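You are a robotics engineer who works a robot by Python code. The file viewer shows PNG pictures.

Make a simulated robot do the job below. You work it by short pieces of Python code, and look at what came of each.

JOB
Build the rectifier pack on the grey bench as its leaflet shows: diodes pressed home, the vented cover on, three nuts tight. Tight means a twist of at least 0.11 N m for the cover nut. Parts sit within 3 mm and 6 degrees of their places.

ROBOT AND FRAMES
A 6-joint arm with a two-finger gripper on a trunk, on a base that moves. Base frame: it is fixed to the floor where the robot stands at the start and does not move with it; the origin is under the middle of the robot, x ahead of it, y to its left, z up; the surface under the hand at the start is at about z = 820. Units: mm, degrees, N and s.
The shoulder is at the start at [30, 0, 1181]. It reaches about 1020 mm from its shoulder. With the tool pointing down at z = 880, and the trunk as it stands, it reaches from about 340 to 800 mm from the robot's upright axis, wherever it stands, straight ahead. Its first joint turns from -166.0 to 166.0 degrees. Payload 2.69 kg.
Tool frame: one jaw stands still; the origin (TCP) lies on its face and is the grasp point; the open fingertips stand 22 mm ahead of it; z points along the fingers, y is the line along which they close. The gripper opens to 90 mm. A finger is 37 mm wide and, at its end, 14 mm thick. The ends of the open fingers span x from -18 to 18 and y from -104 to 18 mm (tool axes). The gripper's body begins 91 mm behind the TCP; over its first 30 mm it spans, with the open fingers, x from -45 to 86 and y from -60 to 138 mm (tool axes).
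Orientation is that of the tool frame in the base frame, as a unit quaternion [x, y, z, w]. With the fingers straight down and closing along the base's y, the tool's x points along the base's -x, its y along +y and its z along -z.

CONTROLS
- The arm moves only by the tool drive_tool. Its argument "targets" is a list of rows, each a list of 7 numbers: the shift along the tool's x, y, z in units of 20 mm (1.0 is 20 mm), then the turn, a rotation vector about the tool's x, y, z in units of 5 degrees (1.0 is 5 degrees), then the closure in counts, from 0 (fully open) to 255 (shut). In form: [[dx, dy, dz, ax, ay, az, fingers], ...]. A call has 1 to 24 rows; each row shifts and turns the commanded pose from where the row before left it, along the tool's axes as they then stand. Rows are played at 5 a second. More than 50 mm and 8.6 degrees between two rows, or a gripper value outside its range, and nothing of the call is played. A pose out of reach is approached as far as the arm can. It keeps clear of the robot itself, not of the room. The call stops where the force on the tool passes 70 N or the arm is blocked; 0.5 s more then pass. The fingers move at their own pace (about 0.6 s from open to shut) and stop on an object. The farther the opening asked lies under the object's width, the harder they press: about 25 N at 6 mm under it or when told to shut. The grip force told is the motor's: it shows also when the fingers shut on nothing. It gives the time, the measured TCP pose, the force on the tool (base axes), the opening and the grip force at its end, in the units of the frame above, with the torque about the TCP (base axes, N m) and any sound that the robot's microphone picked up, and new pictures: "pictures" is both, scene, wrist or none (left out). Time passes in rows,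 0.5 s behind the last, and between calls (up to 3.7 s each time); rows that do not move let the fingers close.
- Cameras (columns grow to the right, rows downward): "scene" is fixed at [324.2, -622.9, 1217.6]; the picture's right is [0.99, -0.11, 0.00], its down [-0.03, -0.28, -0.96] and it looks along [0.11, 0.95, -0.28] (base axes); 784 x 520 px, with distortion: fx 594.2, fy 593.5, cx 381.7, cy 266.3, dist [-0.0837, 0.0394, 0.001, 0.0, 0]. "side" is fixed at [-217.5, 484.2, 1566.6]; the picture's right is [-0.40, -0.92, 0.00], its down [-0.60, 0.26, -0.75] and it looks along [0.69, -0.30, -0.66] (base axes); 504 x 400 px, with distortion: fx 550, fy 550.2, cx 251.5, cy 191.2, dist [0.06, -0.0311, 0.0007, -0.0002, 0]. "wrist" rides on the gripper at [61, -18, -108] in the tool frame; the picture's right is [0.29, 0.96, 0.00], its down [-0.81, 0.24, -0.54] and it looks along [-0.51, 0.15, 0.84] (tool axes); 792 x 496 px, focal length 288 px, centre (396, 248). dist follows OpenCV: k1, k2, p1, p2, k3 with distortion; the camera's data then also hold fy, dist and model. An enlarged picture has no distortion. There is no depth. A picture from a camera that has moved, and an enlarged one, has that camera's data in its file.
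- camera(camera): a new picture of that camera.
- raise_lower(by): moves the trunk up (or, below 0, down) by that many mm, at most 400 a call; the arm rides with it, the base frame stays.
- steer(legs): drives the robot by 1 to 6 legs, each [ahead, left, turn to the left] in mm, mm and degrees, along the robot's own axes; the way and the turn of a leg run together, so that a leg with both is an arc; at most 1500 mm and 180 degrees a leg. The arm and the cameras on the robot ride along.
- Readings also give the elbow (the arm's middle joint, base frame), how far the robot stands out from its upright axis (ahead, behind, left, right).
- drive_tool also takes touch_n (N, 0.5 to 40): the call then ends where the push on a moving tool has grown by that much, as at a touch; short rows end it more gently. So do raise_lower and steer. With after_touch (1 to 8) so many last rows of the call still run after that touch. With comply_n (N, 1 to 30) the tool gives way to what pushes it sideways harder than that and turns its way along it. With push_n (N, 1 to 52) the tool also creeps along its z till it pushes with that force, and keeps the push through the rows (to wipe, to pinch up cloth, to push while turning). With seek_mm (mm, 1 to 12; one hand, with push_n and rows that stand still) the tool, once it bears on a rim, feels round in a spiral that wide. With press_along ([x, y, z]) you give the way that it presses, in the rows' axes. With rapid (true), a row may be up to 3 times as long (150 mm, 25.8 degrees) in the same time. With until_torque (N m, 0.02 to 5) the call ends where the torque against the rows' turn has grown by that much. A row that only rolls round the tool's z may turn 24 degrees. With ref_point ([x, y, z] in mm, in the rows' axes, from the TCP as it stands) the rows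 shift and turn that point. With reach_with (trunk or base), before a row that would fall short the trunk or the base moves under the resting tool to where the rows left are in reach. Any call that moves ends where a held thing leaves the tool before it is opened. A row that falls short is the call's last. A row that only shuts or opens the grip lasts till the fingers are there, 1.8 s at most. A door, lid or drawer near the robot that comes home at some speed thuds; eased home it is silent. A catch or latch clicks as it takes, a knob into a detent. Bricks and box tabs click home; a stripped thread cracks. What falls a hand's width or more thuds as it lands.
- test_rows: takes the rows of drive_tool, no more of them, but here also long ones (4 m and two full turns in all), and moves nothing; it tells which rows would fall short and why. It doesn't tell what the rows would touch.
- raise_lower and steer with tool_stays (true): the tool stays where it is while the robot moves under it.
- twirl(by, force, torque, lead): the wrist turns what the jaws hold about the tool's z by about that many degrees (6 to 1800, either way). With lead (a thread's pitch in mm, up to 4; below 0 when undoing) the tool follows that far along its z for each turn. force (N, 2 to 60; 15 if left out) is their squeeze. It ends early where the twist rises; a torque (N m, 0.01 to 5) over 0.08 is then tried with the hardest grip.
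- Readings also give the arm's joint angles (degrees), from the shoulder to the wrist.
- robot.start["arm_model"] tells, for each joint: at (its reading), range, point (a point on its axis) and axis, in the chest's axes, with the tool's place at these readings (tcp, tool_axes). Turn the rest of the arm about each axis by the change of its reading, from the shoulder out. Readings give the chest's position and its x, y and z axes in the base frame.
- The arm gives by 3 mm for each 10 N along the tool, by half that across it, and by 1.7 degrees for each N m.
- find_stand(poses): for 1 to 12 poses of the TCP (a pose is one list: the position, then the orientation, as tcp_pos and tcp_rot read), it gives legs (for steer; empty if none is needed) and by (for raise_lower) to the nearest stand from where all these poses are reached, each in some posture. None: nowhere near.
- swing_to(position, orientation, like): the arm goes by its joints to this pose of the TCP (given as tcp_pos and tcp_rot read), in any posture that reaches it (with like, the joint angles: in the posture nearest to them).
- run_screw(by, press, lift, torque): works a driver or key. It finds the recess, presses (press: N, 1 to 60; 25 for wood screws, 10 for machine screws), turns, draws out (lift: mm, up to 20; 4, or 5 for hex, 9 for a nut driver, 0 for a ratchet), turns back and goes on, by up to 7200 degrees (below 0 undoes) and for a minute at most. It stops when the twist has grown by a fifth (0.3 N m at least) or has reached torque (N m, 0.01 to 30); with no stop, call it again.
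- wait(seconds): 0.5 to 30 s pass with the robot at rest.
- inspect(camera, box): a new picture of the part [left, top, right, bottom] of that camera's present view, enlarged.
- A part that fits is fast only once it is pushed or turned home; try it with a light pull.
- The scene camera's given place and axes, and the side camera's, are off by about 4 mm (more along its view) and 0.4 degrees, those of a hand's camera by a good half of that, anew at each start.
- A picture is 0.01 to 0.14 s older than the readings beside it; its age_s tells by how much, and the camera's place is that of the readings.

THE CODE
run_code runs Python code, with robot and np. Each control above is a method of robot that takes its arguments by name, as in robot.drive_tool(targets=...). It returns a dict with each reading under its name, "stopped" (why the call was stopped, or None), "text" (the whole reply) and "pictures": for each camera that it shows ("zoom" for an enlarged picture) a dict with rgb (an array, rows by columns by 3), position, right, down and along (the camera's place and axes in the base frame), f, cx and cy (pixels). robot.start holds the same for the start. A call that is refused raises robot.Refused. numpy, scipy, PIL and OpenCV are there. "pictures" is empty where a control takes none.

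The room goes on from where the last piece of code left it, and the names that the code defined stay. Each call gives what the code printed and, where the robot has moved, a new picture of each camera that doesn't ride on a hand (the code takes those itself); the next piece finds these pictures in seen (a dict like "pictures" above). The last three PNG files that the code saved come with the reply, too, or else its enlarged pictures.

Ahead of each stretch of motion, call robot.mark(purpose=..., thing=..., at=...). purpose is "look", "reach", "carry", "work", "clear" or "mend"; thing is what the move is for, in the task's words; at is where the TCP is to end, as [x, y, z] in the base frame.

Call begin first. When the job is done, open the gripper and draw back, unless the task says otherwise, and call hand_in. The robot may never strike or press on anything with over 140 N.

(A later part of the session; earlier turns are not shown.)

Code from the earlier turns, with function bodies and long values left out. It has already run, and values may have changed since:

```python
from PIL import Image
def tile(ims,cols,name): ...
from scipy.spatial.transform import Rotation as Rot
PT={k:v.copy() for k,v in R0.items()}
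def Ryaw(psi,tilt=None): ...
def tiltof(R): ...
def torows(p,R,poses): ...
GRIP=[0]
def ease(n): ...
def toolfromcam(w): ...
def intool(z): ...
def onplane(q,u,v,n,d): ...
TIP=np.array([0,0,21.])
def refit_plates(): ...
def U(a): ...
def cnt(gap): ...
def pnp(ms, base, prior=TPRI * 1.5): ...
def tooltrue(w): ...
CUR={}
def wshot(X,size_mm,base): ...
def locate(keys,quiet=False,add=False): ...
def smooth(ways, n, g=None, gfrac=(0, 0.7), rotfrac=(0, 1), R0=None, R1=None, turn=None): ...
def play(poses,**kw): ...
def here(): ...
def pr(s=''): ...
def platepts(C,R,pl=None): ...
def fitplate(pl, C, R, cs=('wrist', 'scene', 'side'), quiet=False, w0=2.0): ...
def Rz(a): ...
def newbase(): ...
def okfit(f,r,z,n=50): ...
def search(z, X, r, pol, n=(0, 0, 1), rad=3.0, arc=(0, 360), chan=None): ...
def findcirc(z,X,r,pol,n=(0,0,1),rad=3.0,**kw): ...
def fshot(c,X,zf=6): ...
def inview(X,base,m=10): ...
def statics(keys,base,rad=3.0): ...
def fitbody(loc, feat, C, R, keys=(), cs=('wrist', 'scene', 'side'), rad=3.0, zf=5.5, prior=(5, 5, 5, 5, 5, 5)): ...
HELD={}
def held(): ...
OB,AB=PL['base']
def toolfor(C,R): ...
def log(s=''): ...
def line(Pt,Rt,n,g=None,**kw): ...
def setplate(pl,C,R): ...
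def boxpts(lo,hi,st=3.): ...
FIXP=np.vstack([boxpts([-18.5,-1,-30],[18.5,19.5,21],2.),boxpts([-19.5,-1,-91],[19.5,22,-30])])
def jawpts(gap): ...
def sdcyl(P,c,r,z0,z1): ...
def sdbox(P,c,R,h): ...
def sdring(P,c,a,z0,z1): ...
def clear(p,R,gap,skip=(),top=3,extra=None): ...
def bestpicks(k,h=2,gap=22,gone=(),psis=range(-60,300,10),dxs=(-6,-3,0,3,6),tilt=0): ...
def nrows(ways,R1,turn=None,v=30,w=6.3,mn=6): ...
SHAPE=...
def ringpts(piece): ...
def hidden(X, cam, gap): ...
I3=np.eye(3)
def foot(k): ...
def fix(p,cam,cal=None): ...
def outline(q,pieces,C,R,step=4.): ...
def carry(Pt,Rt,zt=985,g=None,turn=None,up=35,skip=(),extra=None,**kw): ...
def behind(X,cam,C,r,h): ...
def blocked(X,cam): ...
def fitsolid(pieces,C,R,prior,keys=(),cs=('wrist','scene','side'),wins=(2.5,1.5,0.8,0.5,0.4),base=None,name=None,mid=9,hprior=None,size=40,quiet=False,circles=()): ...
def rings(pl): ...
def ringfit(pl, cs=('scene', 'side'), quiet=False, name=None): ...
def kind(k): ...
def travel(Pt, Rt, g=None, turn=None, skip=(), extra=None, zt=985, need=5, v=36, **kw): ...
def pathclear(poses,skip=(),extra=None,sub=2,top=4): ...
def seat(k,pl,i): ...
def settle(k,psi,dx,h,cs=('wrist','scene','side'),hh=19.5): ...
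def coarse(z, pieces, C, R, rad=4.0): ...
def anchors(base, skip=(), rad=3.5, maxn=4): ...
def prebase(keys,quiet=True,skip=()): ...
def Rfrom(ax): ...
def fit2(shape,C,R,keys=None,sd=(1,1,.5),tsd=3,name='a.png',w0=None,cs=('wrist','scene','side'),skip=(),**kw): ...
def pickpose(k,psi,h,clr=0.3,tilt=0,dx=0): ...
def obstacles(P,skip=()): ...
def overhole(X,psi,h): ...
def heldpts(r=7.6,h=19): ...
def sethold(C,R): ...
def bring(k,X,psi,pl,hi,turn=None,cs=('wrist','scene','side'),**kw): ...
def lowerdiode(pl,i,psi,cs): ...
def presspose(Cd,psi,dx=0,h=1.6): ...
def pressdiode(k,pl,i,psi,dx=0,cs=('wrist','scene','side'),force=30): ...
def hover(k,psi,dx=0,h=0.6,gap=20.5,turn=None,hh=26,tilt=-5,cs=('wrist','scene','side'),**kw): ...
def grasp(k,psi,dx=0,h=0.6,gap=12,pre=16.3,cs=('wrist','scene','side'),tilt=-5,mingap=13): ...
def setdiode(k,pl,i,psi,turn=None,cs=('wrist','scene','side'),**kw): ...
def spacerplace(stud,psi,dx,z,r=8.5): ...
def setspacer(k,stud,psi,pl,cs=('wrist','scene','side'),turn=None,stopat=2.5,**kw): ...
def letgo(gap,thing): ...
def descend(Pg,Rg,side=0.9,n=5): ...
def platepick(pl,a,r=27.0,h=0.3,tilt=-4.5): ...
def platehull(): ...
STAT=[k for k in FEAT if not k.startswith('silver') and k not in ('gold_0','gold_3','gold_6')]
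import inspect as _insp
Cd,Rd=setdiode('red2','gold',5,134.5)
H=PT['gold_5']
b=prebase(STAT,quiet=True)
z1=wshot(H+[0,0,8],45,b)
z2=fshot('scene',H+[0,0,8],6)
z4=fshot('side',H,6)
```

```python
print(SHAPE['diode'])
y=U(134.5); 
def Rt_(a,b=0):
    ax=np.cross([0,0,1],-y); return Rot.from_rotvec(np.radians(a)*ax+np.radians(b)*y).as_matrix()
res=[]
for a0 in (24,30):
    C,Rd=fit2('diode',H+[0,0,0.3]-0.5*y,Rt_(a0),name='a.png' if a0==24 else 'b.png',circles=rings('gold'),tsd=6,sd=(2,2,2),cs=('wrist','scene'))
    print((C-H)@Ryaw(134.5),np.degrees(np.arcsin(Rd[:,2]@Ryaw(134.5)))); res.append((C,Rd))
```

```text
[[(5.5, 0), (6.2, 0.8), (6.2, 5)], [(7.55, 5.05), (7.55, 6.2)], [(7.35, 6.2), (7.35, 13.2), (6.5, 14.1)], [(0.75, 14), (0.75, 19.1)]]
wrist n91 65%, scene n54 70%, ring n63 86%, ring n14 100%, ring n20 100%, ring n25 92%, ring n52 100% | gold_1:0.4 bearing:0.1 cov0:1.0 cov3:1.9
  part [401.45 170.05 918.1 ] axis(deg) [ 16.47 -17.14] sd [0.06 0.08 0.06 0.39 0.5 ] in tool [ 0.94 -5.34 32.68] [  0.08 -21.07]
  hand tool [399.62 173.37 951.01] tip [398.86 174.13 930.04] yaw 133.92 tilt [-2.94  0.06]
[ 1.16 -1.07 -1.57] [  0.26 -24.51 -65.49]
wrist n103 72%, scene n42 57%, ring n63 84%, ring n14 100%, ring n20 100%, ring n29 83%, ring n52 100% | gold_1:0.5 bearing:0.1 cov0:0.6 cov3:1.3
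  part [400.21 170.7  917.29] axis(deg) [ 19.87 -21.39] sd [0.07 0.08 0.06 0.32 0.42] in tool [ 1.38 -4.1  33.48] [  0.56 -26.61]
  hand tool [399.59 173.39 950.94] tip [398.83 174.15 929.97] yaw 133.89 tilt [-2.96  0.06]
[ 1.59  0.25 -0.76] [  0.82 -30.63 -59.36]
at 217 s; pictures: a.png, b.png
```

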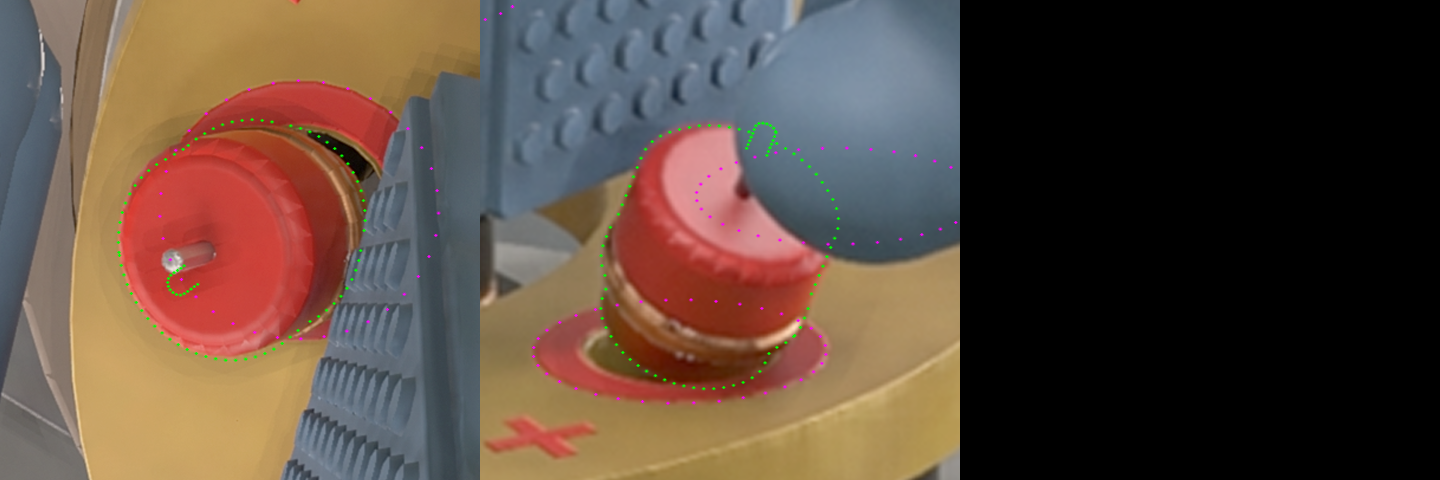

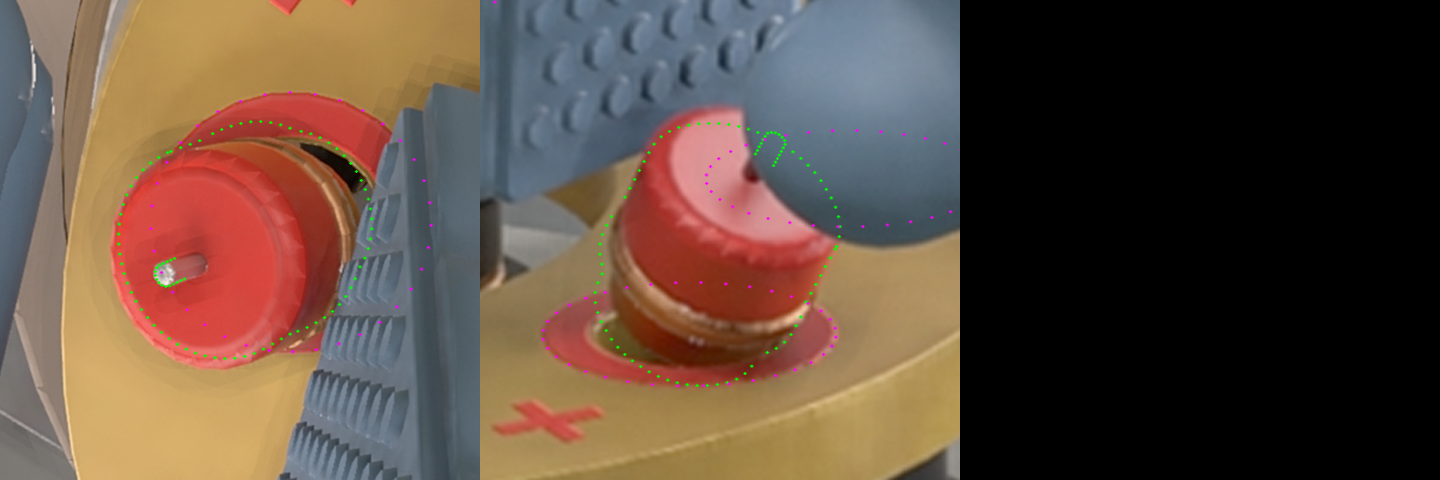

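```python
import io,contextlib
b=prebase(STAT,quiet=True); b['st']=b['st0']; b['cz']=[(wshot(X,3.2*r+8,b),X,r,pol) for X,r,pol in rings('gold') if inview(X,b)]
hp=np.array([1.5,1.5,1.2,.12,.12,.12]); out=[]
for a0,b0,dy,dz in [(28,0,-1,1.6),(28,4,-1,1.6),(28,-4,-1,1.6),(32,0,-0.5,1.6),(32,4,-0.5,1.6),(32,-4,-.5,1.6)]:
    f=io.StringIO()
    with contextlib.redirect_stdout(f):
        C,Rd=fitsolid(SHAPE['diode'],H+[0,0,dz]+dy*y,Rt_(a0,b0),[2,2,2,8,8],STAT,base=b,wins=(1.5,1.0,0.7,0.5,0.35),cs=('wrist','scene'),hprior=hp,name='c%d.png'%len(out))
    print(a0,b0,f.getvalue().split('\n')[0][:40],(C-H)@Ryaw(134.5),np.degrees(np.arcsin(Rd[:,2]@Ryaw(134.5)))); out.append((C,Rd))
ims=[np.array(Image.open('c%d.png'%i))[:,:960] for i in range(6)]; tile(ims,2,'a.png')
```

```text
28 0 wrist n119 87%, scene n56 79%, ring n63  [ 0.13 -0.06 -1.92] [  6.81 -30.18 -58.9 ]
28 4 wrist n100 69%, scene n40 57%, ring n63  [ 1.93  0.48 -1.77] [-11.61 -34.55 -53.  ]
28 -4 wrist n116 87%, scene n56 71%, ring n63  [ 0.04 -0.18 -1.87] [  7.04 -29.8  -59.21]
32 0 wrist n113 59%, scene n41 44%, ring n63  [ 0.83  0.34 -1.46] [ -2.48 -34.91 -54.97]
32 4 wrist n97 69%, scene n39 59%, ring n63 8 [ 1.99  0.48 -1.8 ] [-11.81 -34.56 -52.91]
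32 -4 wrist n116 88%, scene n54 74%, ring n63  [ 0.06 -0.14 -1.88] [  6.95 -29.97 -59.07]
at 217 s; pictures: c4.png, c5.png, a.png
```

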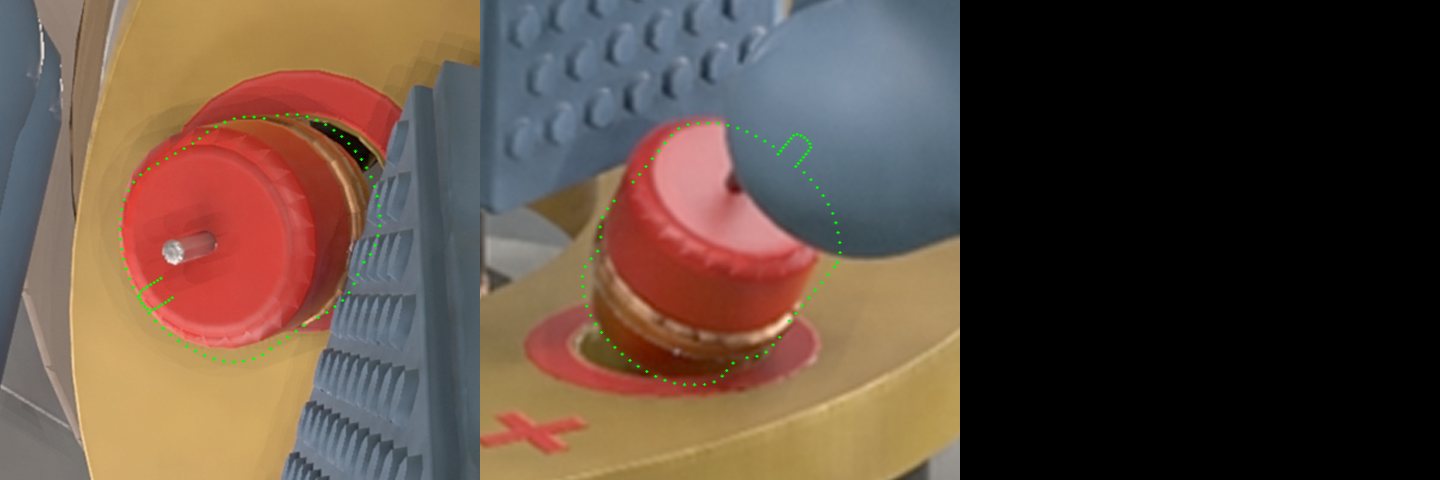

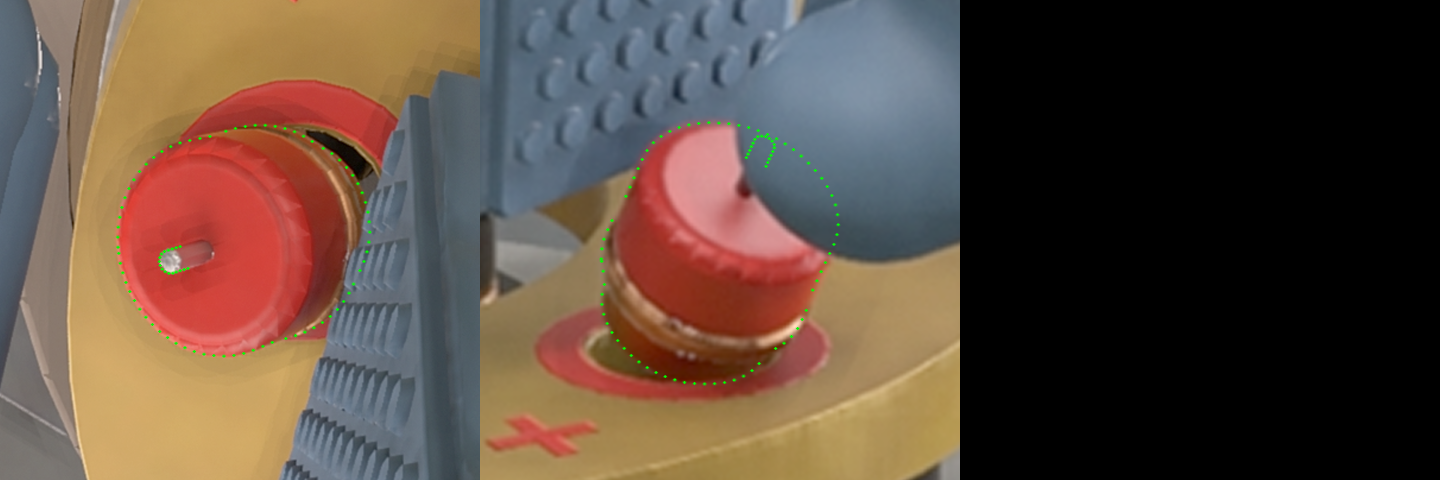

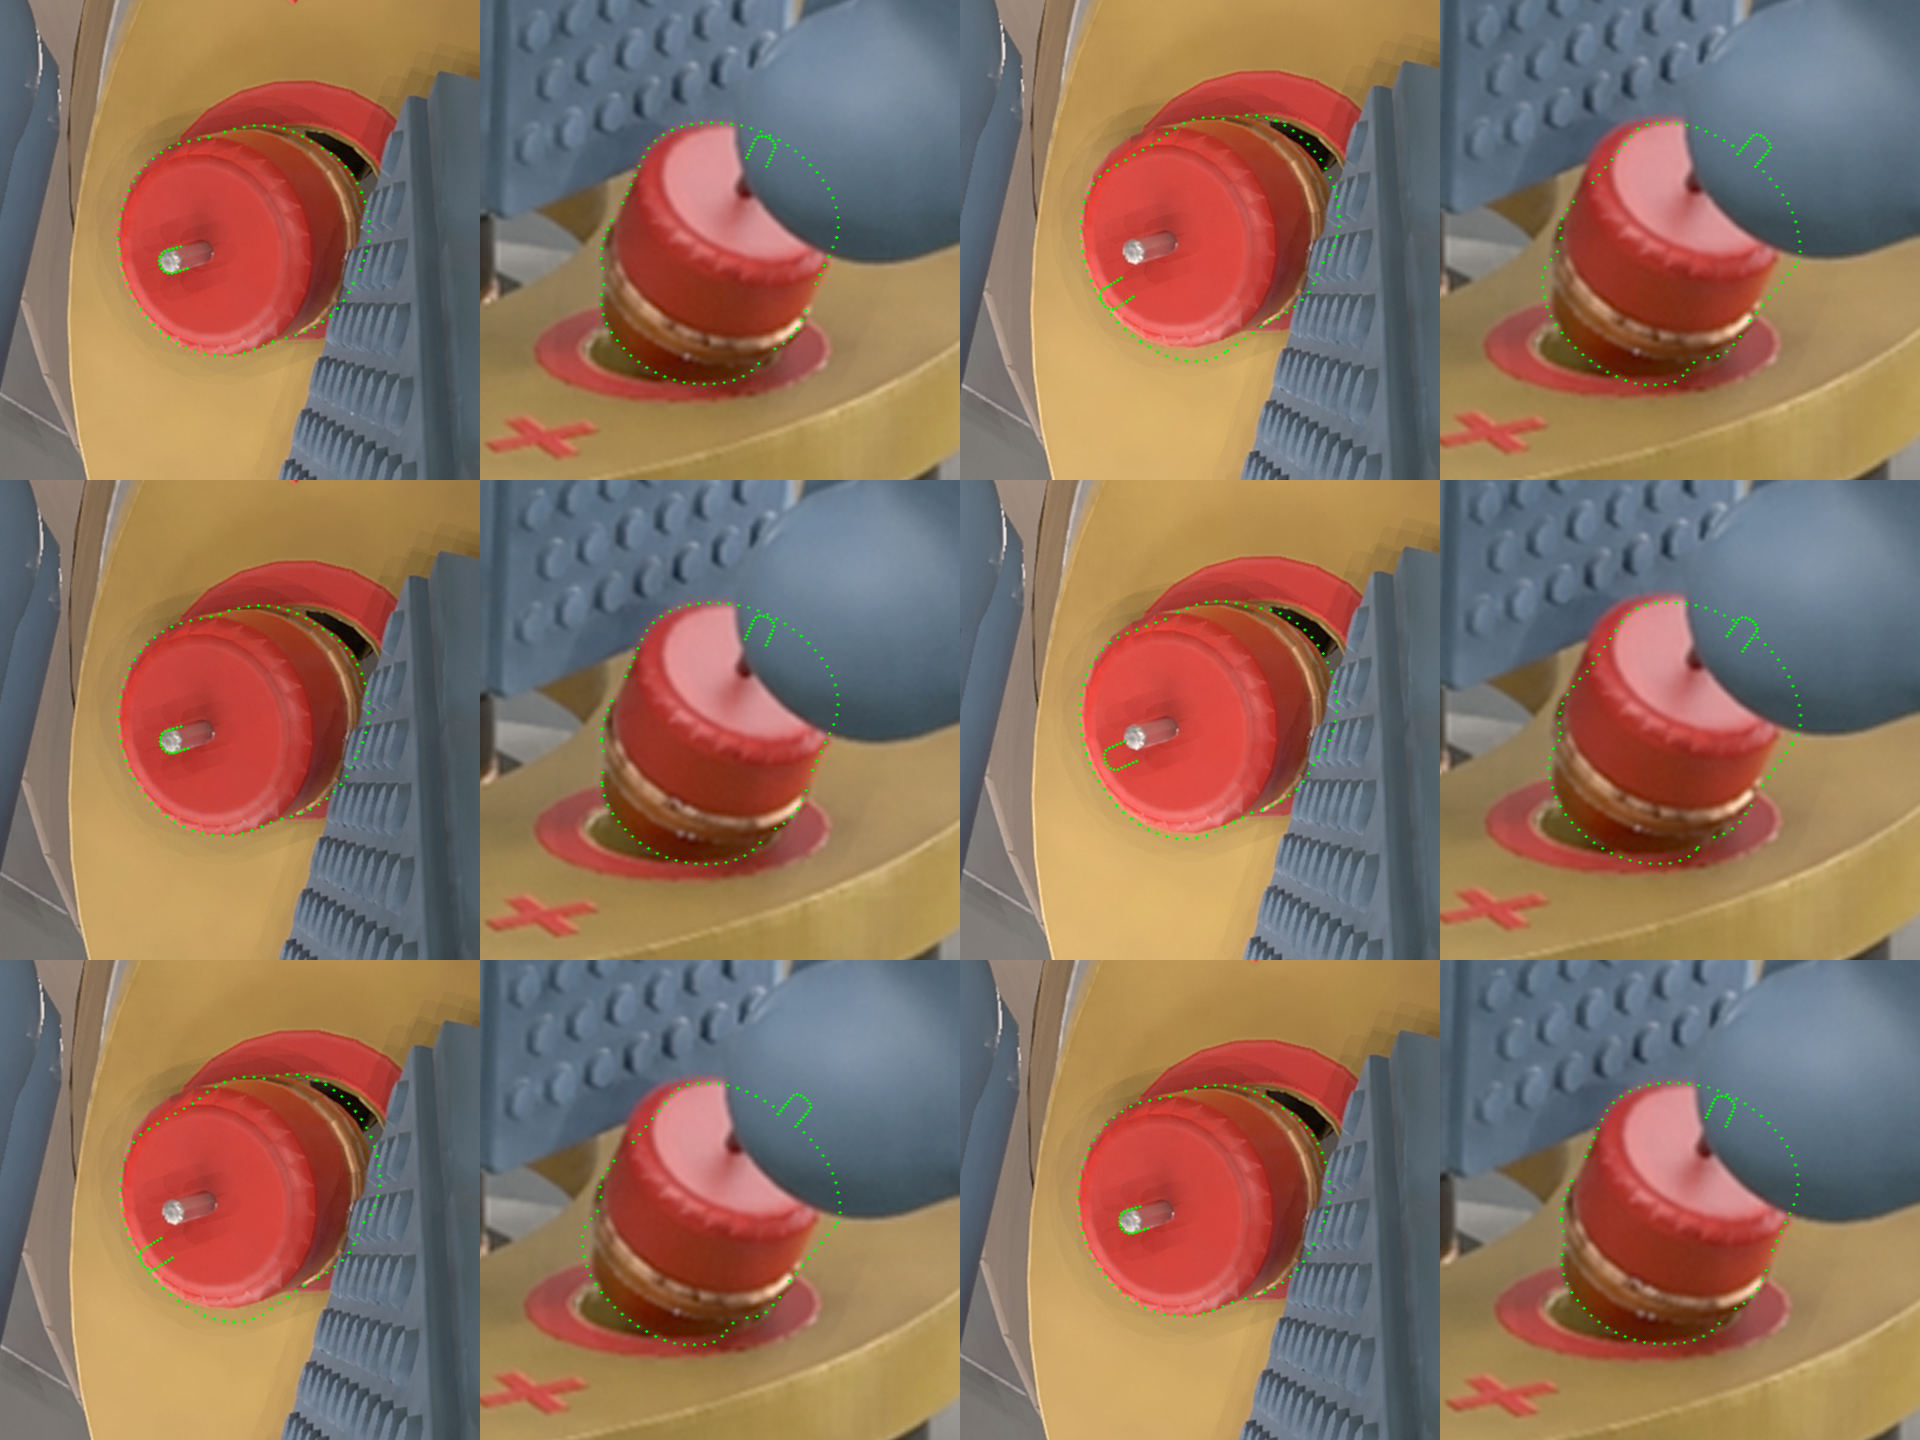

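```python
Cd,Rd=out[0]; ax=Rd[:,2]; az=np.degrees(np.arctan2(ax[1],ax[0]))%360; print('lean',np.degrees(np.arccos(ax[2])),'az',az, Cd)
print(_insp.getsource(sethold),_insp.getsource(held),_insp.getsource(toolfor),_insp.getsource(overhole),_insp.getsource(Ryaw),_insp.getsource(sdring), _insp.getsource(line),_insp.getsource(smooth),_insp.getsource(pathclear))
print(HELD)
def sddiode(P,C,R):
    Q=(P-C)@R; o=np.zeros(3)
    return np.minimum.reduce([sdcyl(Q,o,6.2,0,5),sdcyl(Q,o,7.55,5,6.2),sdcyl(Q,o,7.35,6.2,13.9),sdcyl(Q,o,.75,14,19.1)])
for psi in (121,126):
  for tl in (-14,-17,-20,-23,-26):
    for up in (0,1.5):
        R=Ryaw(psi,(tl,0,0)); M=Cd+ax*10; p=M-R@np.array([0,-9.2,11.3+up])
        J=p+jawpts(21.5)@R.T; J2=p+jawpts(14.5)@R.T
        print(psi,tl,up,'tip over plate %.1f'%((p+R@TIP)[2]-916.53),'open jaw-diode %.1f fix-diode %.1f'%(sddiode(J,Cd,Rd).min(),sddiode(p+FIXP@R.T,Cd,Rd).min()),clear(p,R,21.5,(),3),clear(p,R,14.5,(),2))
```

```text
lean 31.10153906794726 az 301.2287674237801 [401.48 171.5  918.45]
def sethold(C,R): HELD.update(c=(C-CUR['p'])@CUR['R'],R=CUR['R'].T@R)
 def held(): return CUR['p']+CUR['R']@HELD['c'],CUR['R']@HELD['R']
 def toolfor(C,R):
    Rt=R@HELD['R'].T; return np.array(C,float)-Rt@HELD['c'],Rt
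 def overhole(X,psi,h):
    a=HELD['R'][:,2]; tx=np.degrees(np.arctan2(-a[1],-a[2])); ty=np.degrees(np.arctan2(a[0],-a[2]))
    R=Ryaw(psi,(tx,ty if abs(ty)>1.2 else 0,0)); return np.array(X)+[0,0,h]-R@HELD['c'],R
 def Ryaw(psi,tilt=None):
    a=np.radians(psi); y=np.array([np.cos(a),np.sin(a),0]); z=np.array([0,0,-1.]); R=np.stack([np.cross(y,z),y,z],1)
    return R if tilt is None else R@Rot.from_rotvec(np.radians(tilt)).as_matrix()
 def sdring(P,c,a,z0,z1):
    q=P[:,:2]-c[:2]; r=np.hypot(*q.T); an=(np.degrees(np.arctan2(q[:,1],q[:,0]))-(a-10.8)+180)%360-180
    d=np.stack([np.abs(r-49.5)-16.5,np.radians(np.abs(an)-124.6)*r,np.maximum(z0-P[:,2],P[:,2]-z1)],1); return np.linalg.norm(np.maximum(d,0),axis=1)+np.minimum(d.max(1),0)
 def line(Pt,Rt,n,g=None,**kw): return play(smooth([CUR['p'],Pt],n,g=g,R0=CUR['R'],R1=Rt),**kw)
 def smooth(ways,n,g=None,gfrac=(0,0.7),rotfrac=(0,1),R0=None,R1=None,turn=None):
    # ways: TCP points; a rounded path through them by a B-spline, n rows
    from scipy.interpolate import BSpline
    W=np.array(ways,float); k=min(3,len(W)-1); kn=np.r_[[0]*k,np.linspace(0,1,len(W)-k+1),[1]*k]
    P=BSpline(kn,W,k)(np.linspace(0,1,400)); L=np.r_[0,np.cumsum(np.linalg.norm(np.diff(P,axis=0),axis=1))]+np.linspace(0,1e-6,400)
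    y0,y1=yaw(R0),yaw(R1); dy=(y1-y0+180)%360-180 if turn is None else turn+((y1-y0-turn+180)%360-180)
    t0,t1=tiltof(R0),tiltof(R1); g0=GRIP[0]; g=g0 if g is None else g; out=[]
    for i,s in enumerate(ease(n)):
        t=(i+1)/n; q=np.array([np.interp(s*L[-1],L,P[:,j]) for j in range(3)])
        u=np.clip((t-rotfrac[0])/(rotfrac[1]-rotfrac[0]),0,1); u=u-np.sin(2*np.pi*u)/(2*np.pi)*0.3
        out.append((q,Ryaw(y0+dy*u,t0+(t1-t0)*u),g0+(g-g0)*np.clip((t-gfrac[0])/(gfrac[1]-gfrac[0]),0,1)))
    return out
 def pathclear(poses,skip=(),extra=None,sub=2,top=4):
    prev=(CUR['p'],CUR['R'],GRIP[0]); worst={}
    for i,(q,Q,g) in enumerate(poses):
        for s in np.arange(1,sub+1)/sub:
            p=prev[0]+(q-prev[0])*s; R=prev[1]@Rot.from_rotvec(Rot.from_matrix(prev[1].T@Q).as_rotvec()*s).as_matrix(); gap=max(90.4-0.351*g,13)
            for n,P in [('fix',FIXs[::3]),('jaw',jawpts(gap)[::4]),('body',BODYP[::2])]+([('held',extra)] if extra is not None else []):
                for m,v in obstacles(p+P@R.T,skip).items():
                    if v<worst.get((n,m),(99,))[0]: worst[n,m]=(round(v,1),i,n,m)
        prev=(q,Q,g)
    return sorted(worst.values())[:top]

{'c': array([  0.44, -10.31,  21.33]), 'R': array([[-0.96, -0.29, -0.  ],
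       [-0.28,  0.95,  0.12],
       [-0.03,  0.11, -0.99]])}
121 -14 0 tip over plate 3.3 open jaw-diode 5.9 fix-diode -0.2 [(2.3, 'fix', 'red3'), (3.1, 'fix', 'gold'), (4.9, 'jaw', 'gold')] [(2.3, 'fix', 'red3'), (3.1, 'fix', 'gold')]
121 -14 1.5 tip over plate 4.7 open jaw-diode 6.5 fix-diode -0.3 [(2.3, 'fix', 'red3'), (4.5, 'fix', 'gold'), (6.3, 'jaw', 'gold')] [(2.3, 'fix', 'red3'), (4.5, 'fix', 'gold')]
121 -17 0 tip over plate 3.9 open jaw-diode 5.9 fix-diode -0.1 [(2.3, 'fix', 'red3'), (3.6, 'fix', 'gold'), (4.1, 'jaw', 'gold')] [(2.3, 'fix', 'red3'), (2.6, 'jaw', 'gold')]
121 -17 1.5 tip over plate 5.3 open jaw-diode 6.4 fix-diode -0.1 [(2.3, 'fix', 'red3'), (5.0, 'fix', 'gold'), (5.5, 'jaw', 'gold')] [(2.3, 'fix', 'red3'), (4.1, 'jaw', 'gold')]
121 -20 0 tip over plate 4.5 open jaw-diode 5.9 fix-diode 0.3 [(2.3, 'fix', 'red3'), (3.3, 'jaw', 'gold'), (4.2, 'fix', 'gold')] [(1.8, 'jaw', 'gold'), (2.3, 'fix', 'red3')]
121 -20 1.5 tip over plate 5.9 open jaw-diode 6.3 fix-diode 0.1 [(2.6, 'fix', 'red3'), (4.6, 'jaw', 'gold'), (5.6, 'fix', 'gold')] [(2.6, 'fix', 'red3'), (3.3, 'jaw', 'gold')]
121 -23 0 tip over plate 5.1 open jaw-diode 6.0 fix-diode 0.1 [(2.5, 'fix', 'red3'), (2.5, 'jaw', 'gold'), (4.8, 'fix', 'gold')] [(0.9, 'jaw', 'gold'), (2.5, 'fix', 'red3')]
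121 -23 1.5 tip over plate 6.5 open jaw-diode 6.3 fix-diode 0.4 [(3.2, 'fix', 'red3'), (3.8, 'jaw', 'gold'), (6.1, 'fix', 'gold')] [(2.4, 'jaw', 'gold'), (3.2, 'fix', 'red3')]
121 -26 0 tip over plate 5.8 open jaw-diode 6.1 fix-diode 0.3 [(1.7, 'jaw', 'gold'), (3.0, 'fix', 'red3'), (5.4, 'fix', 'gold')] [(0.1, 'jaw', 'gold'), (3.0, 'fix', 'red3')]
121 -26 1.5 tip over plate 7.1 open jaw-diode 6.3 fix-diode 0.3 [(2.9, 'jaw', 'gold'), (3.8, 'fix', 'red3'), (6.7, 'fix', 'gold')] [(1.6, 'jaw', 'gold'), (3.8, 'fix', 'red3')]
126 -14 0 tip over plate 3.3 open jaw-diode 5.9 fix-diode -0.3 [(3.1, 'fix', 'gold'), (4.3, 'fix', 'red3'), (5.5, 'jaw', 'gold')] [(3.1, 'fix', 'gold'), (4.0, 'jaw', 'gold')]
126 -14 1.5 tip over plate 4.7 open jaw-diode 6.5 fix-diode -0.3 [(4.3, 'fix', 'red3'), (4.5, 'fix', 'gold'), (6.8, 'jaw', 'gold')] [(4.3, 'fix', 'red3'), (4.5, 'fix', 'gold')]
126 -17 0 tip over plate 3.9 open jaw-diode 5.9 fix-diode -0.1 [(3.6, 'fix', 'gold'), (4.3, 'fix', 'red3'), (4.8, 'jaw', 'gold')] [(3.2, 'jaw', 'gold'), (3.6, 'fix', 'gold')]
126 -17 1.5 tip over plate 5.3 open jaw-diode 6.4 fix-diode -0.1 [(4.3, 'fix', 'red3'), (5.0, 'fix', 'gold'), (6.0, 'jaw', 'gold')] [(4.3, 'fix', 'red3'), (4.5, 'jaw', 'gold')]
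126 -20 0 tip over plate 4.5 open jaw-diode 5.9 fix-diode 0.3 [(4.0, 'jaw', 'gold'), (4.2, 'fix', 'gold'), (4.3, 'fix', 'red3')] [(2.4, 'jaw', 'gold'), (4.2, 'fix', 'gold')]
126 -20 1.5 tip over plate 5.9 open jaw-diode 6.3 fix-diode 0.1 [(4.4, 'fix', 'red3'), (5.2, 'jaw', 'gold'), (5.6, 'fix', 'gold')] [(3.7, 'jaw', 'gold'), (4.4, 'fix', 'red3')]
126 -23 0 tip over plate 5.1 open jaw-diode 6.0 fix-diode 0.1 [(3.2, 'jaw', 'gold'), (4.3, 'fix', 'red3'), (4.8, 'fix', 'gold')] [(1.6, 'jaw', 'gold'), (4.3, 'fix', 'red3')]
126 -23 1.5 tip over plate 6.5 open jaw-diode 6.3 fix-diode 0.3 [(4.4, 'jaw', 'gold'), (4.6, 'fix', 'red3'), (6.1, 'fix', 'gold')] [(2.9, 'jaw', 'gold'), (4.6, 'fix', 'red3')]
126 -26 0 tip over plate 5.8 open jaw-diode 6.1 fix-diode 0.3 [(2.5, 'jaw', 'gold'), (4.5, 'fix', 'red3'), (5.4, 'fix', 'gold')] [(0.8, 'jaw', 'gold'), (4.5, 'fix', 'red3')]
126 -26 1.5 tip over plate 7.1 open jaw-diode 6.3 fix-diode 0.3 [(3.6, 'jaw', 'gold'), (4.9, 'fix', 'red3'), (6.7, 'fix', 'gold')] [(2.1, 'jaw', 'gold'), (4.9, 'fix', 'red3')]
at 217 s; pictures: none, as the robot has not moved
```

```python
def cage(Cd,Rd,psi,tl,tiph,padclr):
    # hand pose with the fixed tip at height tiph over the plate and the pad padclr from the diode
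    R=Ryaw(psi,(tl,0,0)); y=U(psi); M=Cd+Rd[:,2]*11; T=M+y*25; T[2]=916.53+tiph; p=T-R@TIP
    for _ in range(30):
        P=np.array([[x,-1.3,z] for x in np.arange(-3,3.1,1) for z in np.arange(-5,21.1,0.25)]); d=sddiode(p+P@R.T,Cd,Rd).min(); p=p-y*(d-padclr)*0.8
    return p,R
def rep(p,R,gap,Cd,Rd):
    J=p+jawpts(gap)@R.T; d=sddiode(J,Cd,Rd); j=J[d.argmin()]
    return 'jaw-d %.1f at z %.1f | fix-d %.1f'%(d.min(),j[2]-916.53,sddiode(p+FIXP@R.T,Cd,Rd).min()),clear(p,R,gap,(),3)
S0=cage(Cd,Rd,123,-19,3.8,2.5); print(S0[0],rep(*S0,24,Cd,Rd))
S1=cage(Cd,Rd,123,-19,3.6,0.8); print(S1[0],rep(*S1,16.3,Cd,Rd))
Cu=H+[0,0,0.6]
S2=cage(Cu,I3,128,-6.5,1.3,0.7); print(S2[0],rep(*S2,16.3,Cu,I3))
p0,R0c=CUR['p'].copy(),CUR['R'].copy(); y=U(128)
path=smooth([p0,p0+y*2.5,p0+y*2.5+(S0[0]-p0-y*2.5)*0.5+y*0.5,S0[0]],6,g=cnt(24),gfrac=(0,0.2),R0=R0c,R1=S0[1],rotfrac=(0.1,0.95))
for q,Q,g in path: print(q,tiltof(Q)[:2],rep(q,Q,24,Cd,Rd))
print('arc')
axr=np.cross(Rd[:,2],[0,0,1]); ang=np.arcsin(np.linalg.norm(axr)); axr/=np.linalg.norm(axr)
for s in np.linspace(0,1,7):
    p=S1[0]+(S2[0]-S1[0])*s; R=Ryaw(123+5*s,(-19+12.5*s,0,0))
    for f in np.linspace(0,1.1,45):
        Rr=Rot.from_rotvec(axr*ang*f).as_matrix()@Rd; Cc=Cd+(Cu-Cd)*min(f,1)
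        if sddiode(p+jawpts(16.3)@R.T,Cc,Rr).min()>0: break
    print('%.2f lean %.1f'%(s,31.1*(1-f)),rep(p,R,16.3,Cc,Rr))
print(robot.test_rows(targets=torows(p0,R0c,path))['text'])
```

```text
[399.57 174.12 940.19] ('jaw-d 5.4 at z 7.2 | fix-d 2.8', [(2.1, 'jaw', 'gold'), (3.2, 'fix', 'red3'), (3.5, 'fix', 'gold')])
[400.52 172.66 939.99] ('jaw-d 0.3 at z 8.2 | fix-d 1.2', [(1.7, 'jaw', 'gold'), (3.1, 'fix', 'red3'), (3.3, 'fix', 'gold')])
[396.3  178.32 938.7 ] ('jaw-d 1.1 at z 13.9 | fix-d 1.1', [(1.2, 'fix', 'gold'), (3.5, 'jaw', 'gold'), (3.7, 'fix', 'bearing')])
[399.06 174.11 950.62] [-3.86  0.06] ('jaw-d 12.1 at z 20.3 | fix-d 1.7', [(7.4, 'fix', 'red3'), (8.6, 'fix', 'bearing'), (9.0, 'fix', 'studB')])
[398.64 174.77 948.87] [-6.61  0.05] ('jaw-d 10.0 at z 14.3 | fix-d 2.2', [(6.2, 'fix', 'red3'), (6.9, 'fix', 'bearing'), (9.3, 'fix', 'studB')])
[398.71 174.85 945.94] [-10.37   0.03] ('jaw-d 6.7 at z 12.8 | fix-d 2.9', [(4.9, 'fix', 'red3'), (5.8, 'fix', 'bearing'), (8.6, 'fix', 'gold')])
[399.07 174.58 943.05] [-14.32   0.02] ('jaw-d 5.5 at z 11.9 | fix-d 3.0', [(4.1, 'fix', 'red3'), (5.4, 'fix', 'bearing'), (5.9, 'fix', 'gold')])
[399.39 174.29 941.14] [-17.38   0.01] ('jaw-d 5.0 at z 8.8 | fix-d 3.1', [(3.3, 'jaw', 'gold'), (3.5, 'fix', 'red3'), (4.3, 'fix', 'gold')])
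[399.57 174.12 940.19] [-19.   0.] ('jaw-d 5.4 at z 7.2 | fix-d 2.8', [(2.1, 'jaw', 'gold'), (3.2, 'fix', 'red3'), (3.5, 'fix', 'gold')])
arc
0.00 lean 31.1 ('jaw-d 0.3 at z 8.2 | fix-d 1.2', [(1.7, 'jaw', 'gold'), (3.1, 'fix', 'red3'), (3.3, 'fix', 'gold')])
0.17 lean 28.8 ('jaw-d 0.1 at z 8.5 | fix-d 1.5', [(1.5, 'jaw', 'gold'), (2.9, 'fix', 'gold'), (3.4, 'fix', 'red3')])
0.33 lean 24.9 ('jaw-d 0.1 at z 8.9 | fix-d 1.7', [(1.6, 'jaw', 'gold'), (2.5, 'fix', 'gold'), (3.7, 'fix', 'red3')])
0.50 lean 21.0 ('jaw-d 0.0 at z 9.2 | fix-d 1.9', [(1.9, 'jaw', 'gold'), (2.1, 'fix', 'gold'), (3.9, 'fix', 'red3')])
0.67 lean 16.3 ('jaw-d 0.1 at z 9.6 | fix-d 2.1', [(1.8, 'fix', 'gold'), (2.3, 'jaw', 'gold'), (4.1, 'fix', 'red3')])
0.83 lean 11.7 ('jaw-d 0.1 at z 13.5 | fix-d 2.3', [(1.5, 'fix', 'gold'), (2.9, 'jaw', 'gold'), (4.2, 'fix', 'red3')])
1.00 lean 7.8 ('jaw-d 0.0 at z 10.4 | fix-d 2.5', [(1.2, 'fix', 'gold'), (3.5, 'jaw', 'gold'), (3.7, 'fix', 'bearing')])
every row is in reach
at 217 s; pictures: scene, side
```

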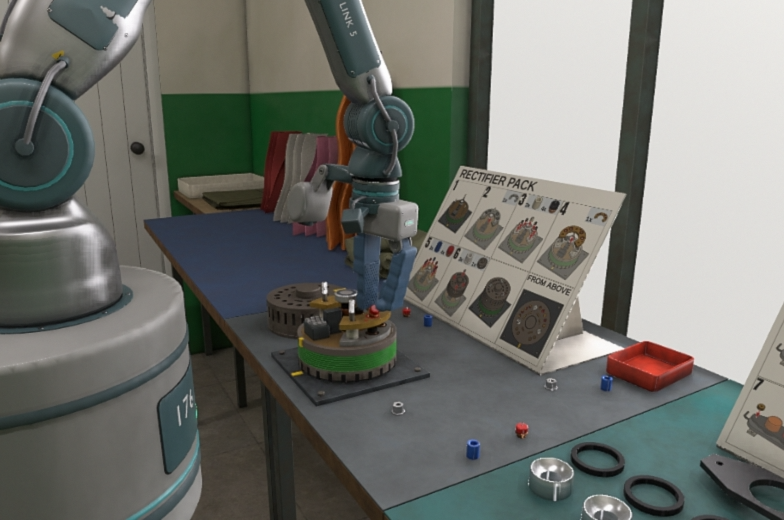

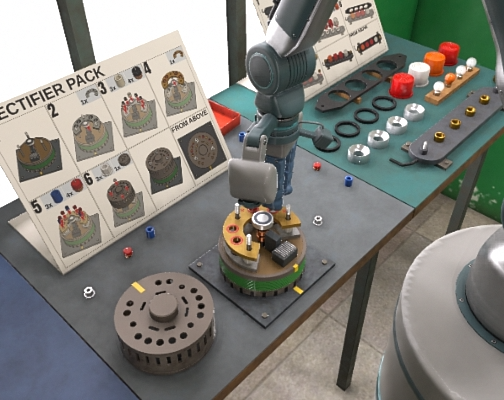

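```python
Pe=S0[0]+[0,0,1.3]+0.4*y
path=smooth([p0,p0+y*3,p0+y*3+(Pe-p0-y*3)*0.5+y*0.5,Pe],7,g=cnt(24),gfrac=(0,0.14),R0=R0c,R1=S0[1],rotfrac=(0.1,0.92))
robot.mark(purpose='mend',thing='red diode',at=S1[0].tolist())
r=play(path,touch_n=6)
if r['stopped']: here()
Cd2,Rd2=fit2('diode',Cd,Rd,name='a.png',circles=rings('gold'),tsd=2,sd=(.4,.4,.4),cs=('wrist','scene'))
print(CUR['p']-Pe, Cd2-Cd, np.degrees(np.arccos(Rd2[2,2]))); print(rep(CUR['p'],CUR['R'],r['finger_gap'],Cd2,Rd2))
tile([fshot('scene',H+[0,0,8],6)],1,'b.png')
```

```text
t 218.6 tcp [400.7 173.8 942.3] yaw 123.36 tilt [-18.72  -0.08] F [-0.2, -0.1, -0.2] T [-0.01, -0.01, 0.01] gap 22.9 grip 0.1 stopped None q [-15.0, 32.2, 0.0, 126.4, 34.7, 32.2, -49.7]
wrist n134 89%, scene n38 87%, ring n42 88%, ring n18 100%, ring n23 100%, ring n44 93%, ring n72 99% | bearing:0.4 cov0:0.8 cov3:1.1
  part [401.79 171.45 918.4 ] axis(deg) [ 14.01 -25.45] sd [0.05 0.07 0.06 0.26 0.31] in tool [  0.01 -10.95  21.78] [  2.26 -11.64]
  hand tool [399.94 174.3  942.54] tip [396.25 179.92 922.65] yaw 123.27 tilt [-18.67   0.01]
[ 0.61 -0.13  1.05] [ 0.31 -0.05 -0.05] 30.46896499507176
('jaw-d 3.7 at z 10.3 | fix-d 3.6', [(2.8, 'fix', 'red3'), (3.6, 'jaw', 'gold'), (4.3, 'fix', 'bearing')])
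at 219 s; pictures: scene, side, a.png, b.png
```

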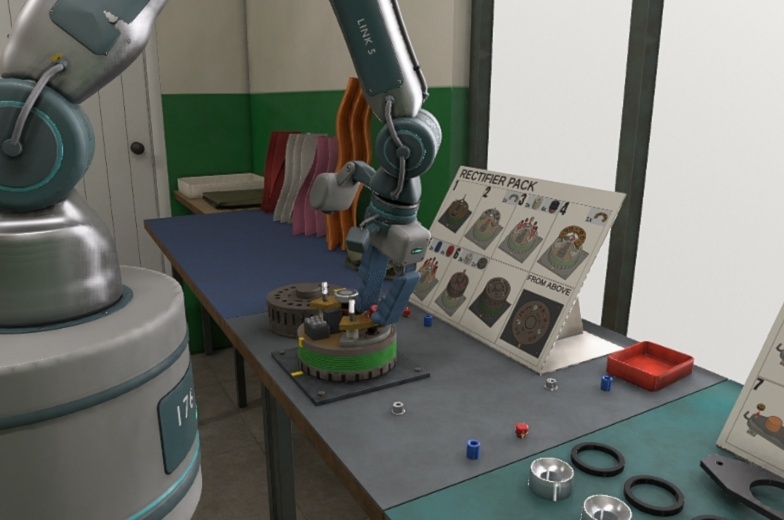

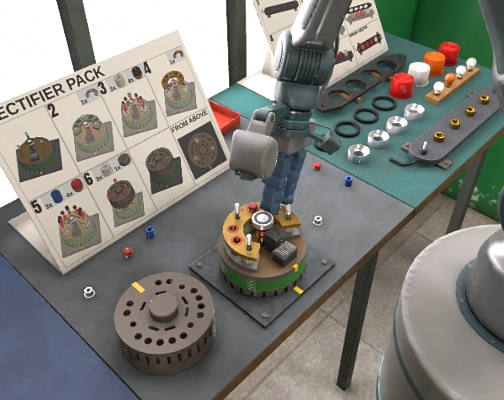

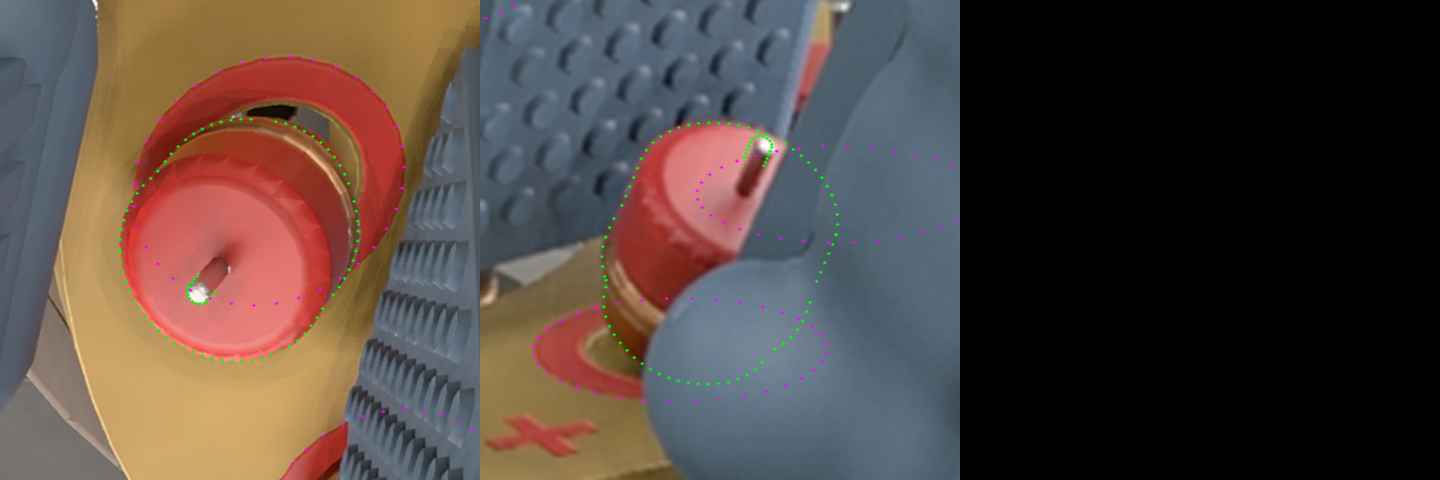

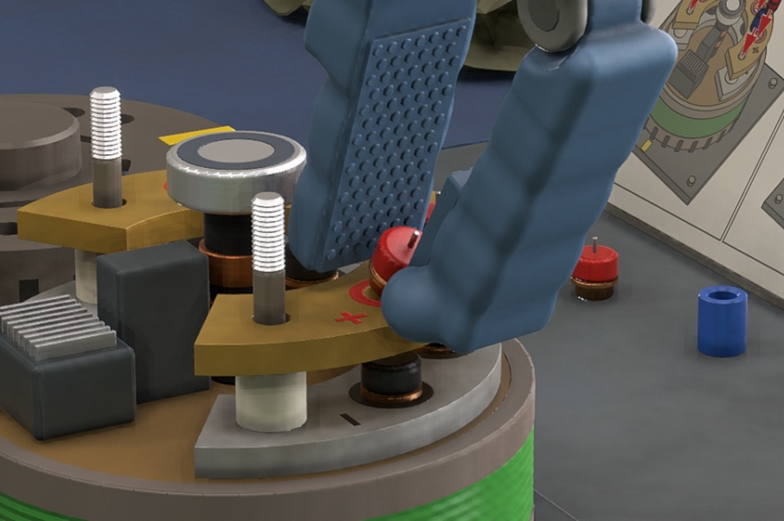

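```python
S1=cage(Cd2,Rd2,123.3,-18.7,3.9,0.8); S2=cage(Cu,I3,128,-6.5,2.0,0.9)
g0=GRIP[0]; g1=cnt(17)
path=[((CUR['p']+S1[0])/2,S1[1],g0),(S1[0],S1[1],g0),(S1[0],S1[1],g1),(S1[0],S1[1],g1)]
for s in ease(8): path.append((S1[0]+(S2[0]-S1[0])*s+[0,0,0.5*np.sin(np.pi*s)],Ryaw(123.3+4.7*s,(-18.7+12.2*s,0,0)),g1))
robot.mark(purpose='mend',thing='red diode',at=S2[0].tolist())
r=play(path,touch_n=6)
if r['stopped']: here()
ringfit('gold'); H=PT['gold_5']
tile([wshot(H+[0,0,8],40,prebase(STAT,quiet=True)),fshot('scene',H+[0,0,8],6)],2,'b.png')
C3,R3=fit2('diode',Cu,Rot.from_rotvec(-axr*np.radians(7)).as_matrix(),name='a.png',circles=rings('gold'),tsd=5,sd=(1,1,1),cs=('wrist','scene'))
print(CUR['p']-S2[0], (C3-H)@Ryaw(128), np.degrees(np.arcsin(R3[:,2]@Ryaw(128)))); print(rep(CUR['p'],CUR['R'],r['finger_gap'],C3,R3))
```

```text
t 221.6 tcp [397.2 178.  940.2] yaw 127.88 tilt [-6.57  0.05] F [3.3, -3.5, 2.1] T [-0.08, -0.09, -0.04] gap 17.7 grip 2.8 stopped None q [-22.2, 30.1, 0.0, 128.5, 15.8, 23.8, -30.4]
gold moved [-0.71  1.29 -0.09] now off the base [ -0.47   0.94 -30.63] -0.01 [26, 173] inliers 0.88 sd [0.02 0.02 0.03]
wrist n82 71%, scene n10 40%, ring n59 92%, ring n24 100%, ring n18 100%, ring n19 100%, ring n53 100% | gold_1:0.4 bearing:0.1 cov0:1.3 cov3:2.2
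  part [402.88 170.07 916.92] axis(deg) [ 4.51 -6.48] sd [0.08 0.11 0.12 0.39 0.46] in tool [ -0.16 -12.18  21.71] [ 0.42 -1.36]
  hand tool [396.83 177.55 939.87] tip [395.36 179.45 919.01] yaw 127.95 tilt [-6.55 -0.01]
[ 0.6  -0.86  0.47] [ 0.05 -3.51 -0.39] [  0.44  -7.91 -82.08]
('jaw-d 0.1 at z 10.9 | fix-d 3.8', [(2.4, 'fix', 'gold'), (4.4, 'fix', 'bearing'), (4.4, 'fix', 'red3')])
at 222 s; pictures: scene, side, b.png, a.png
```

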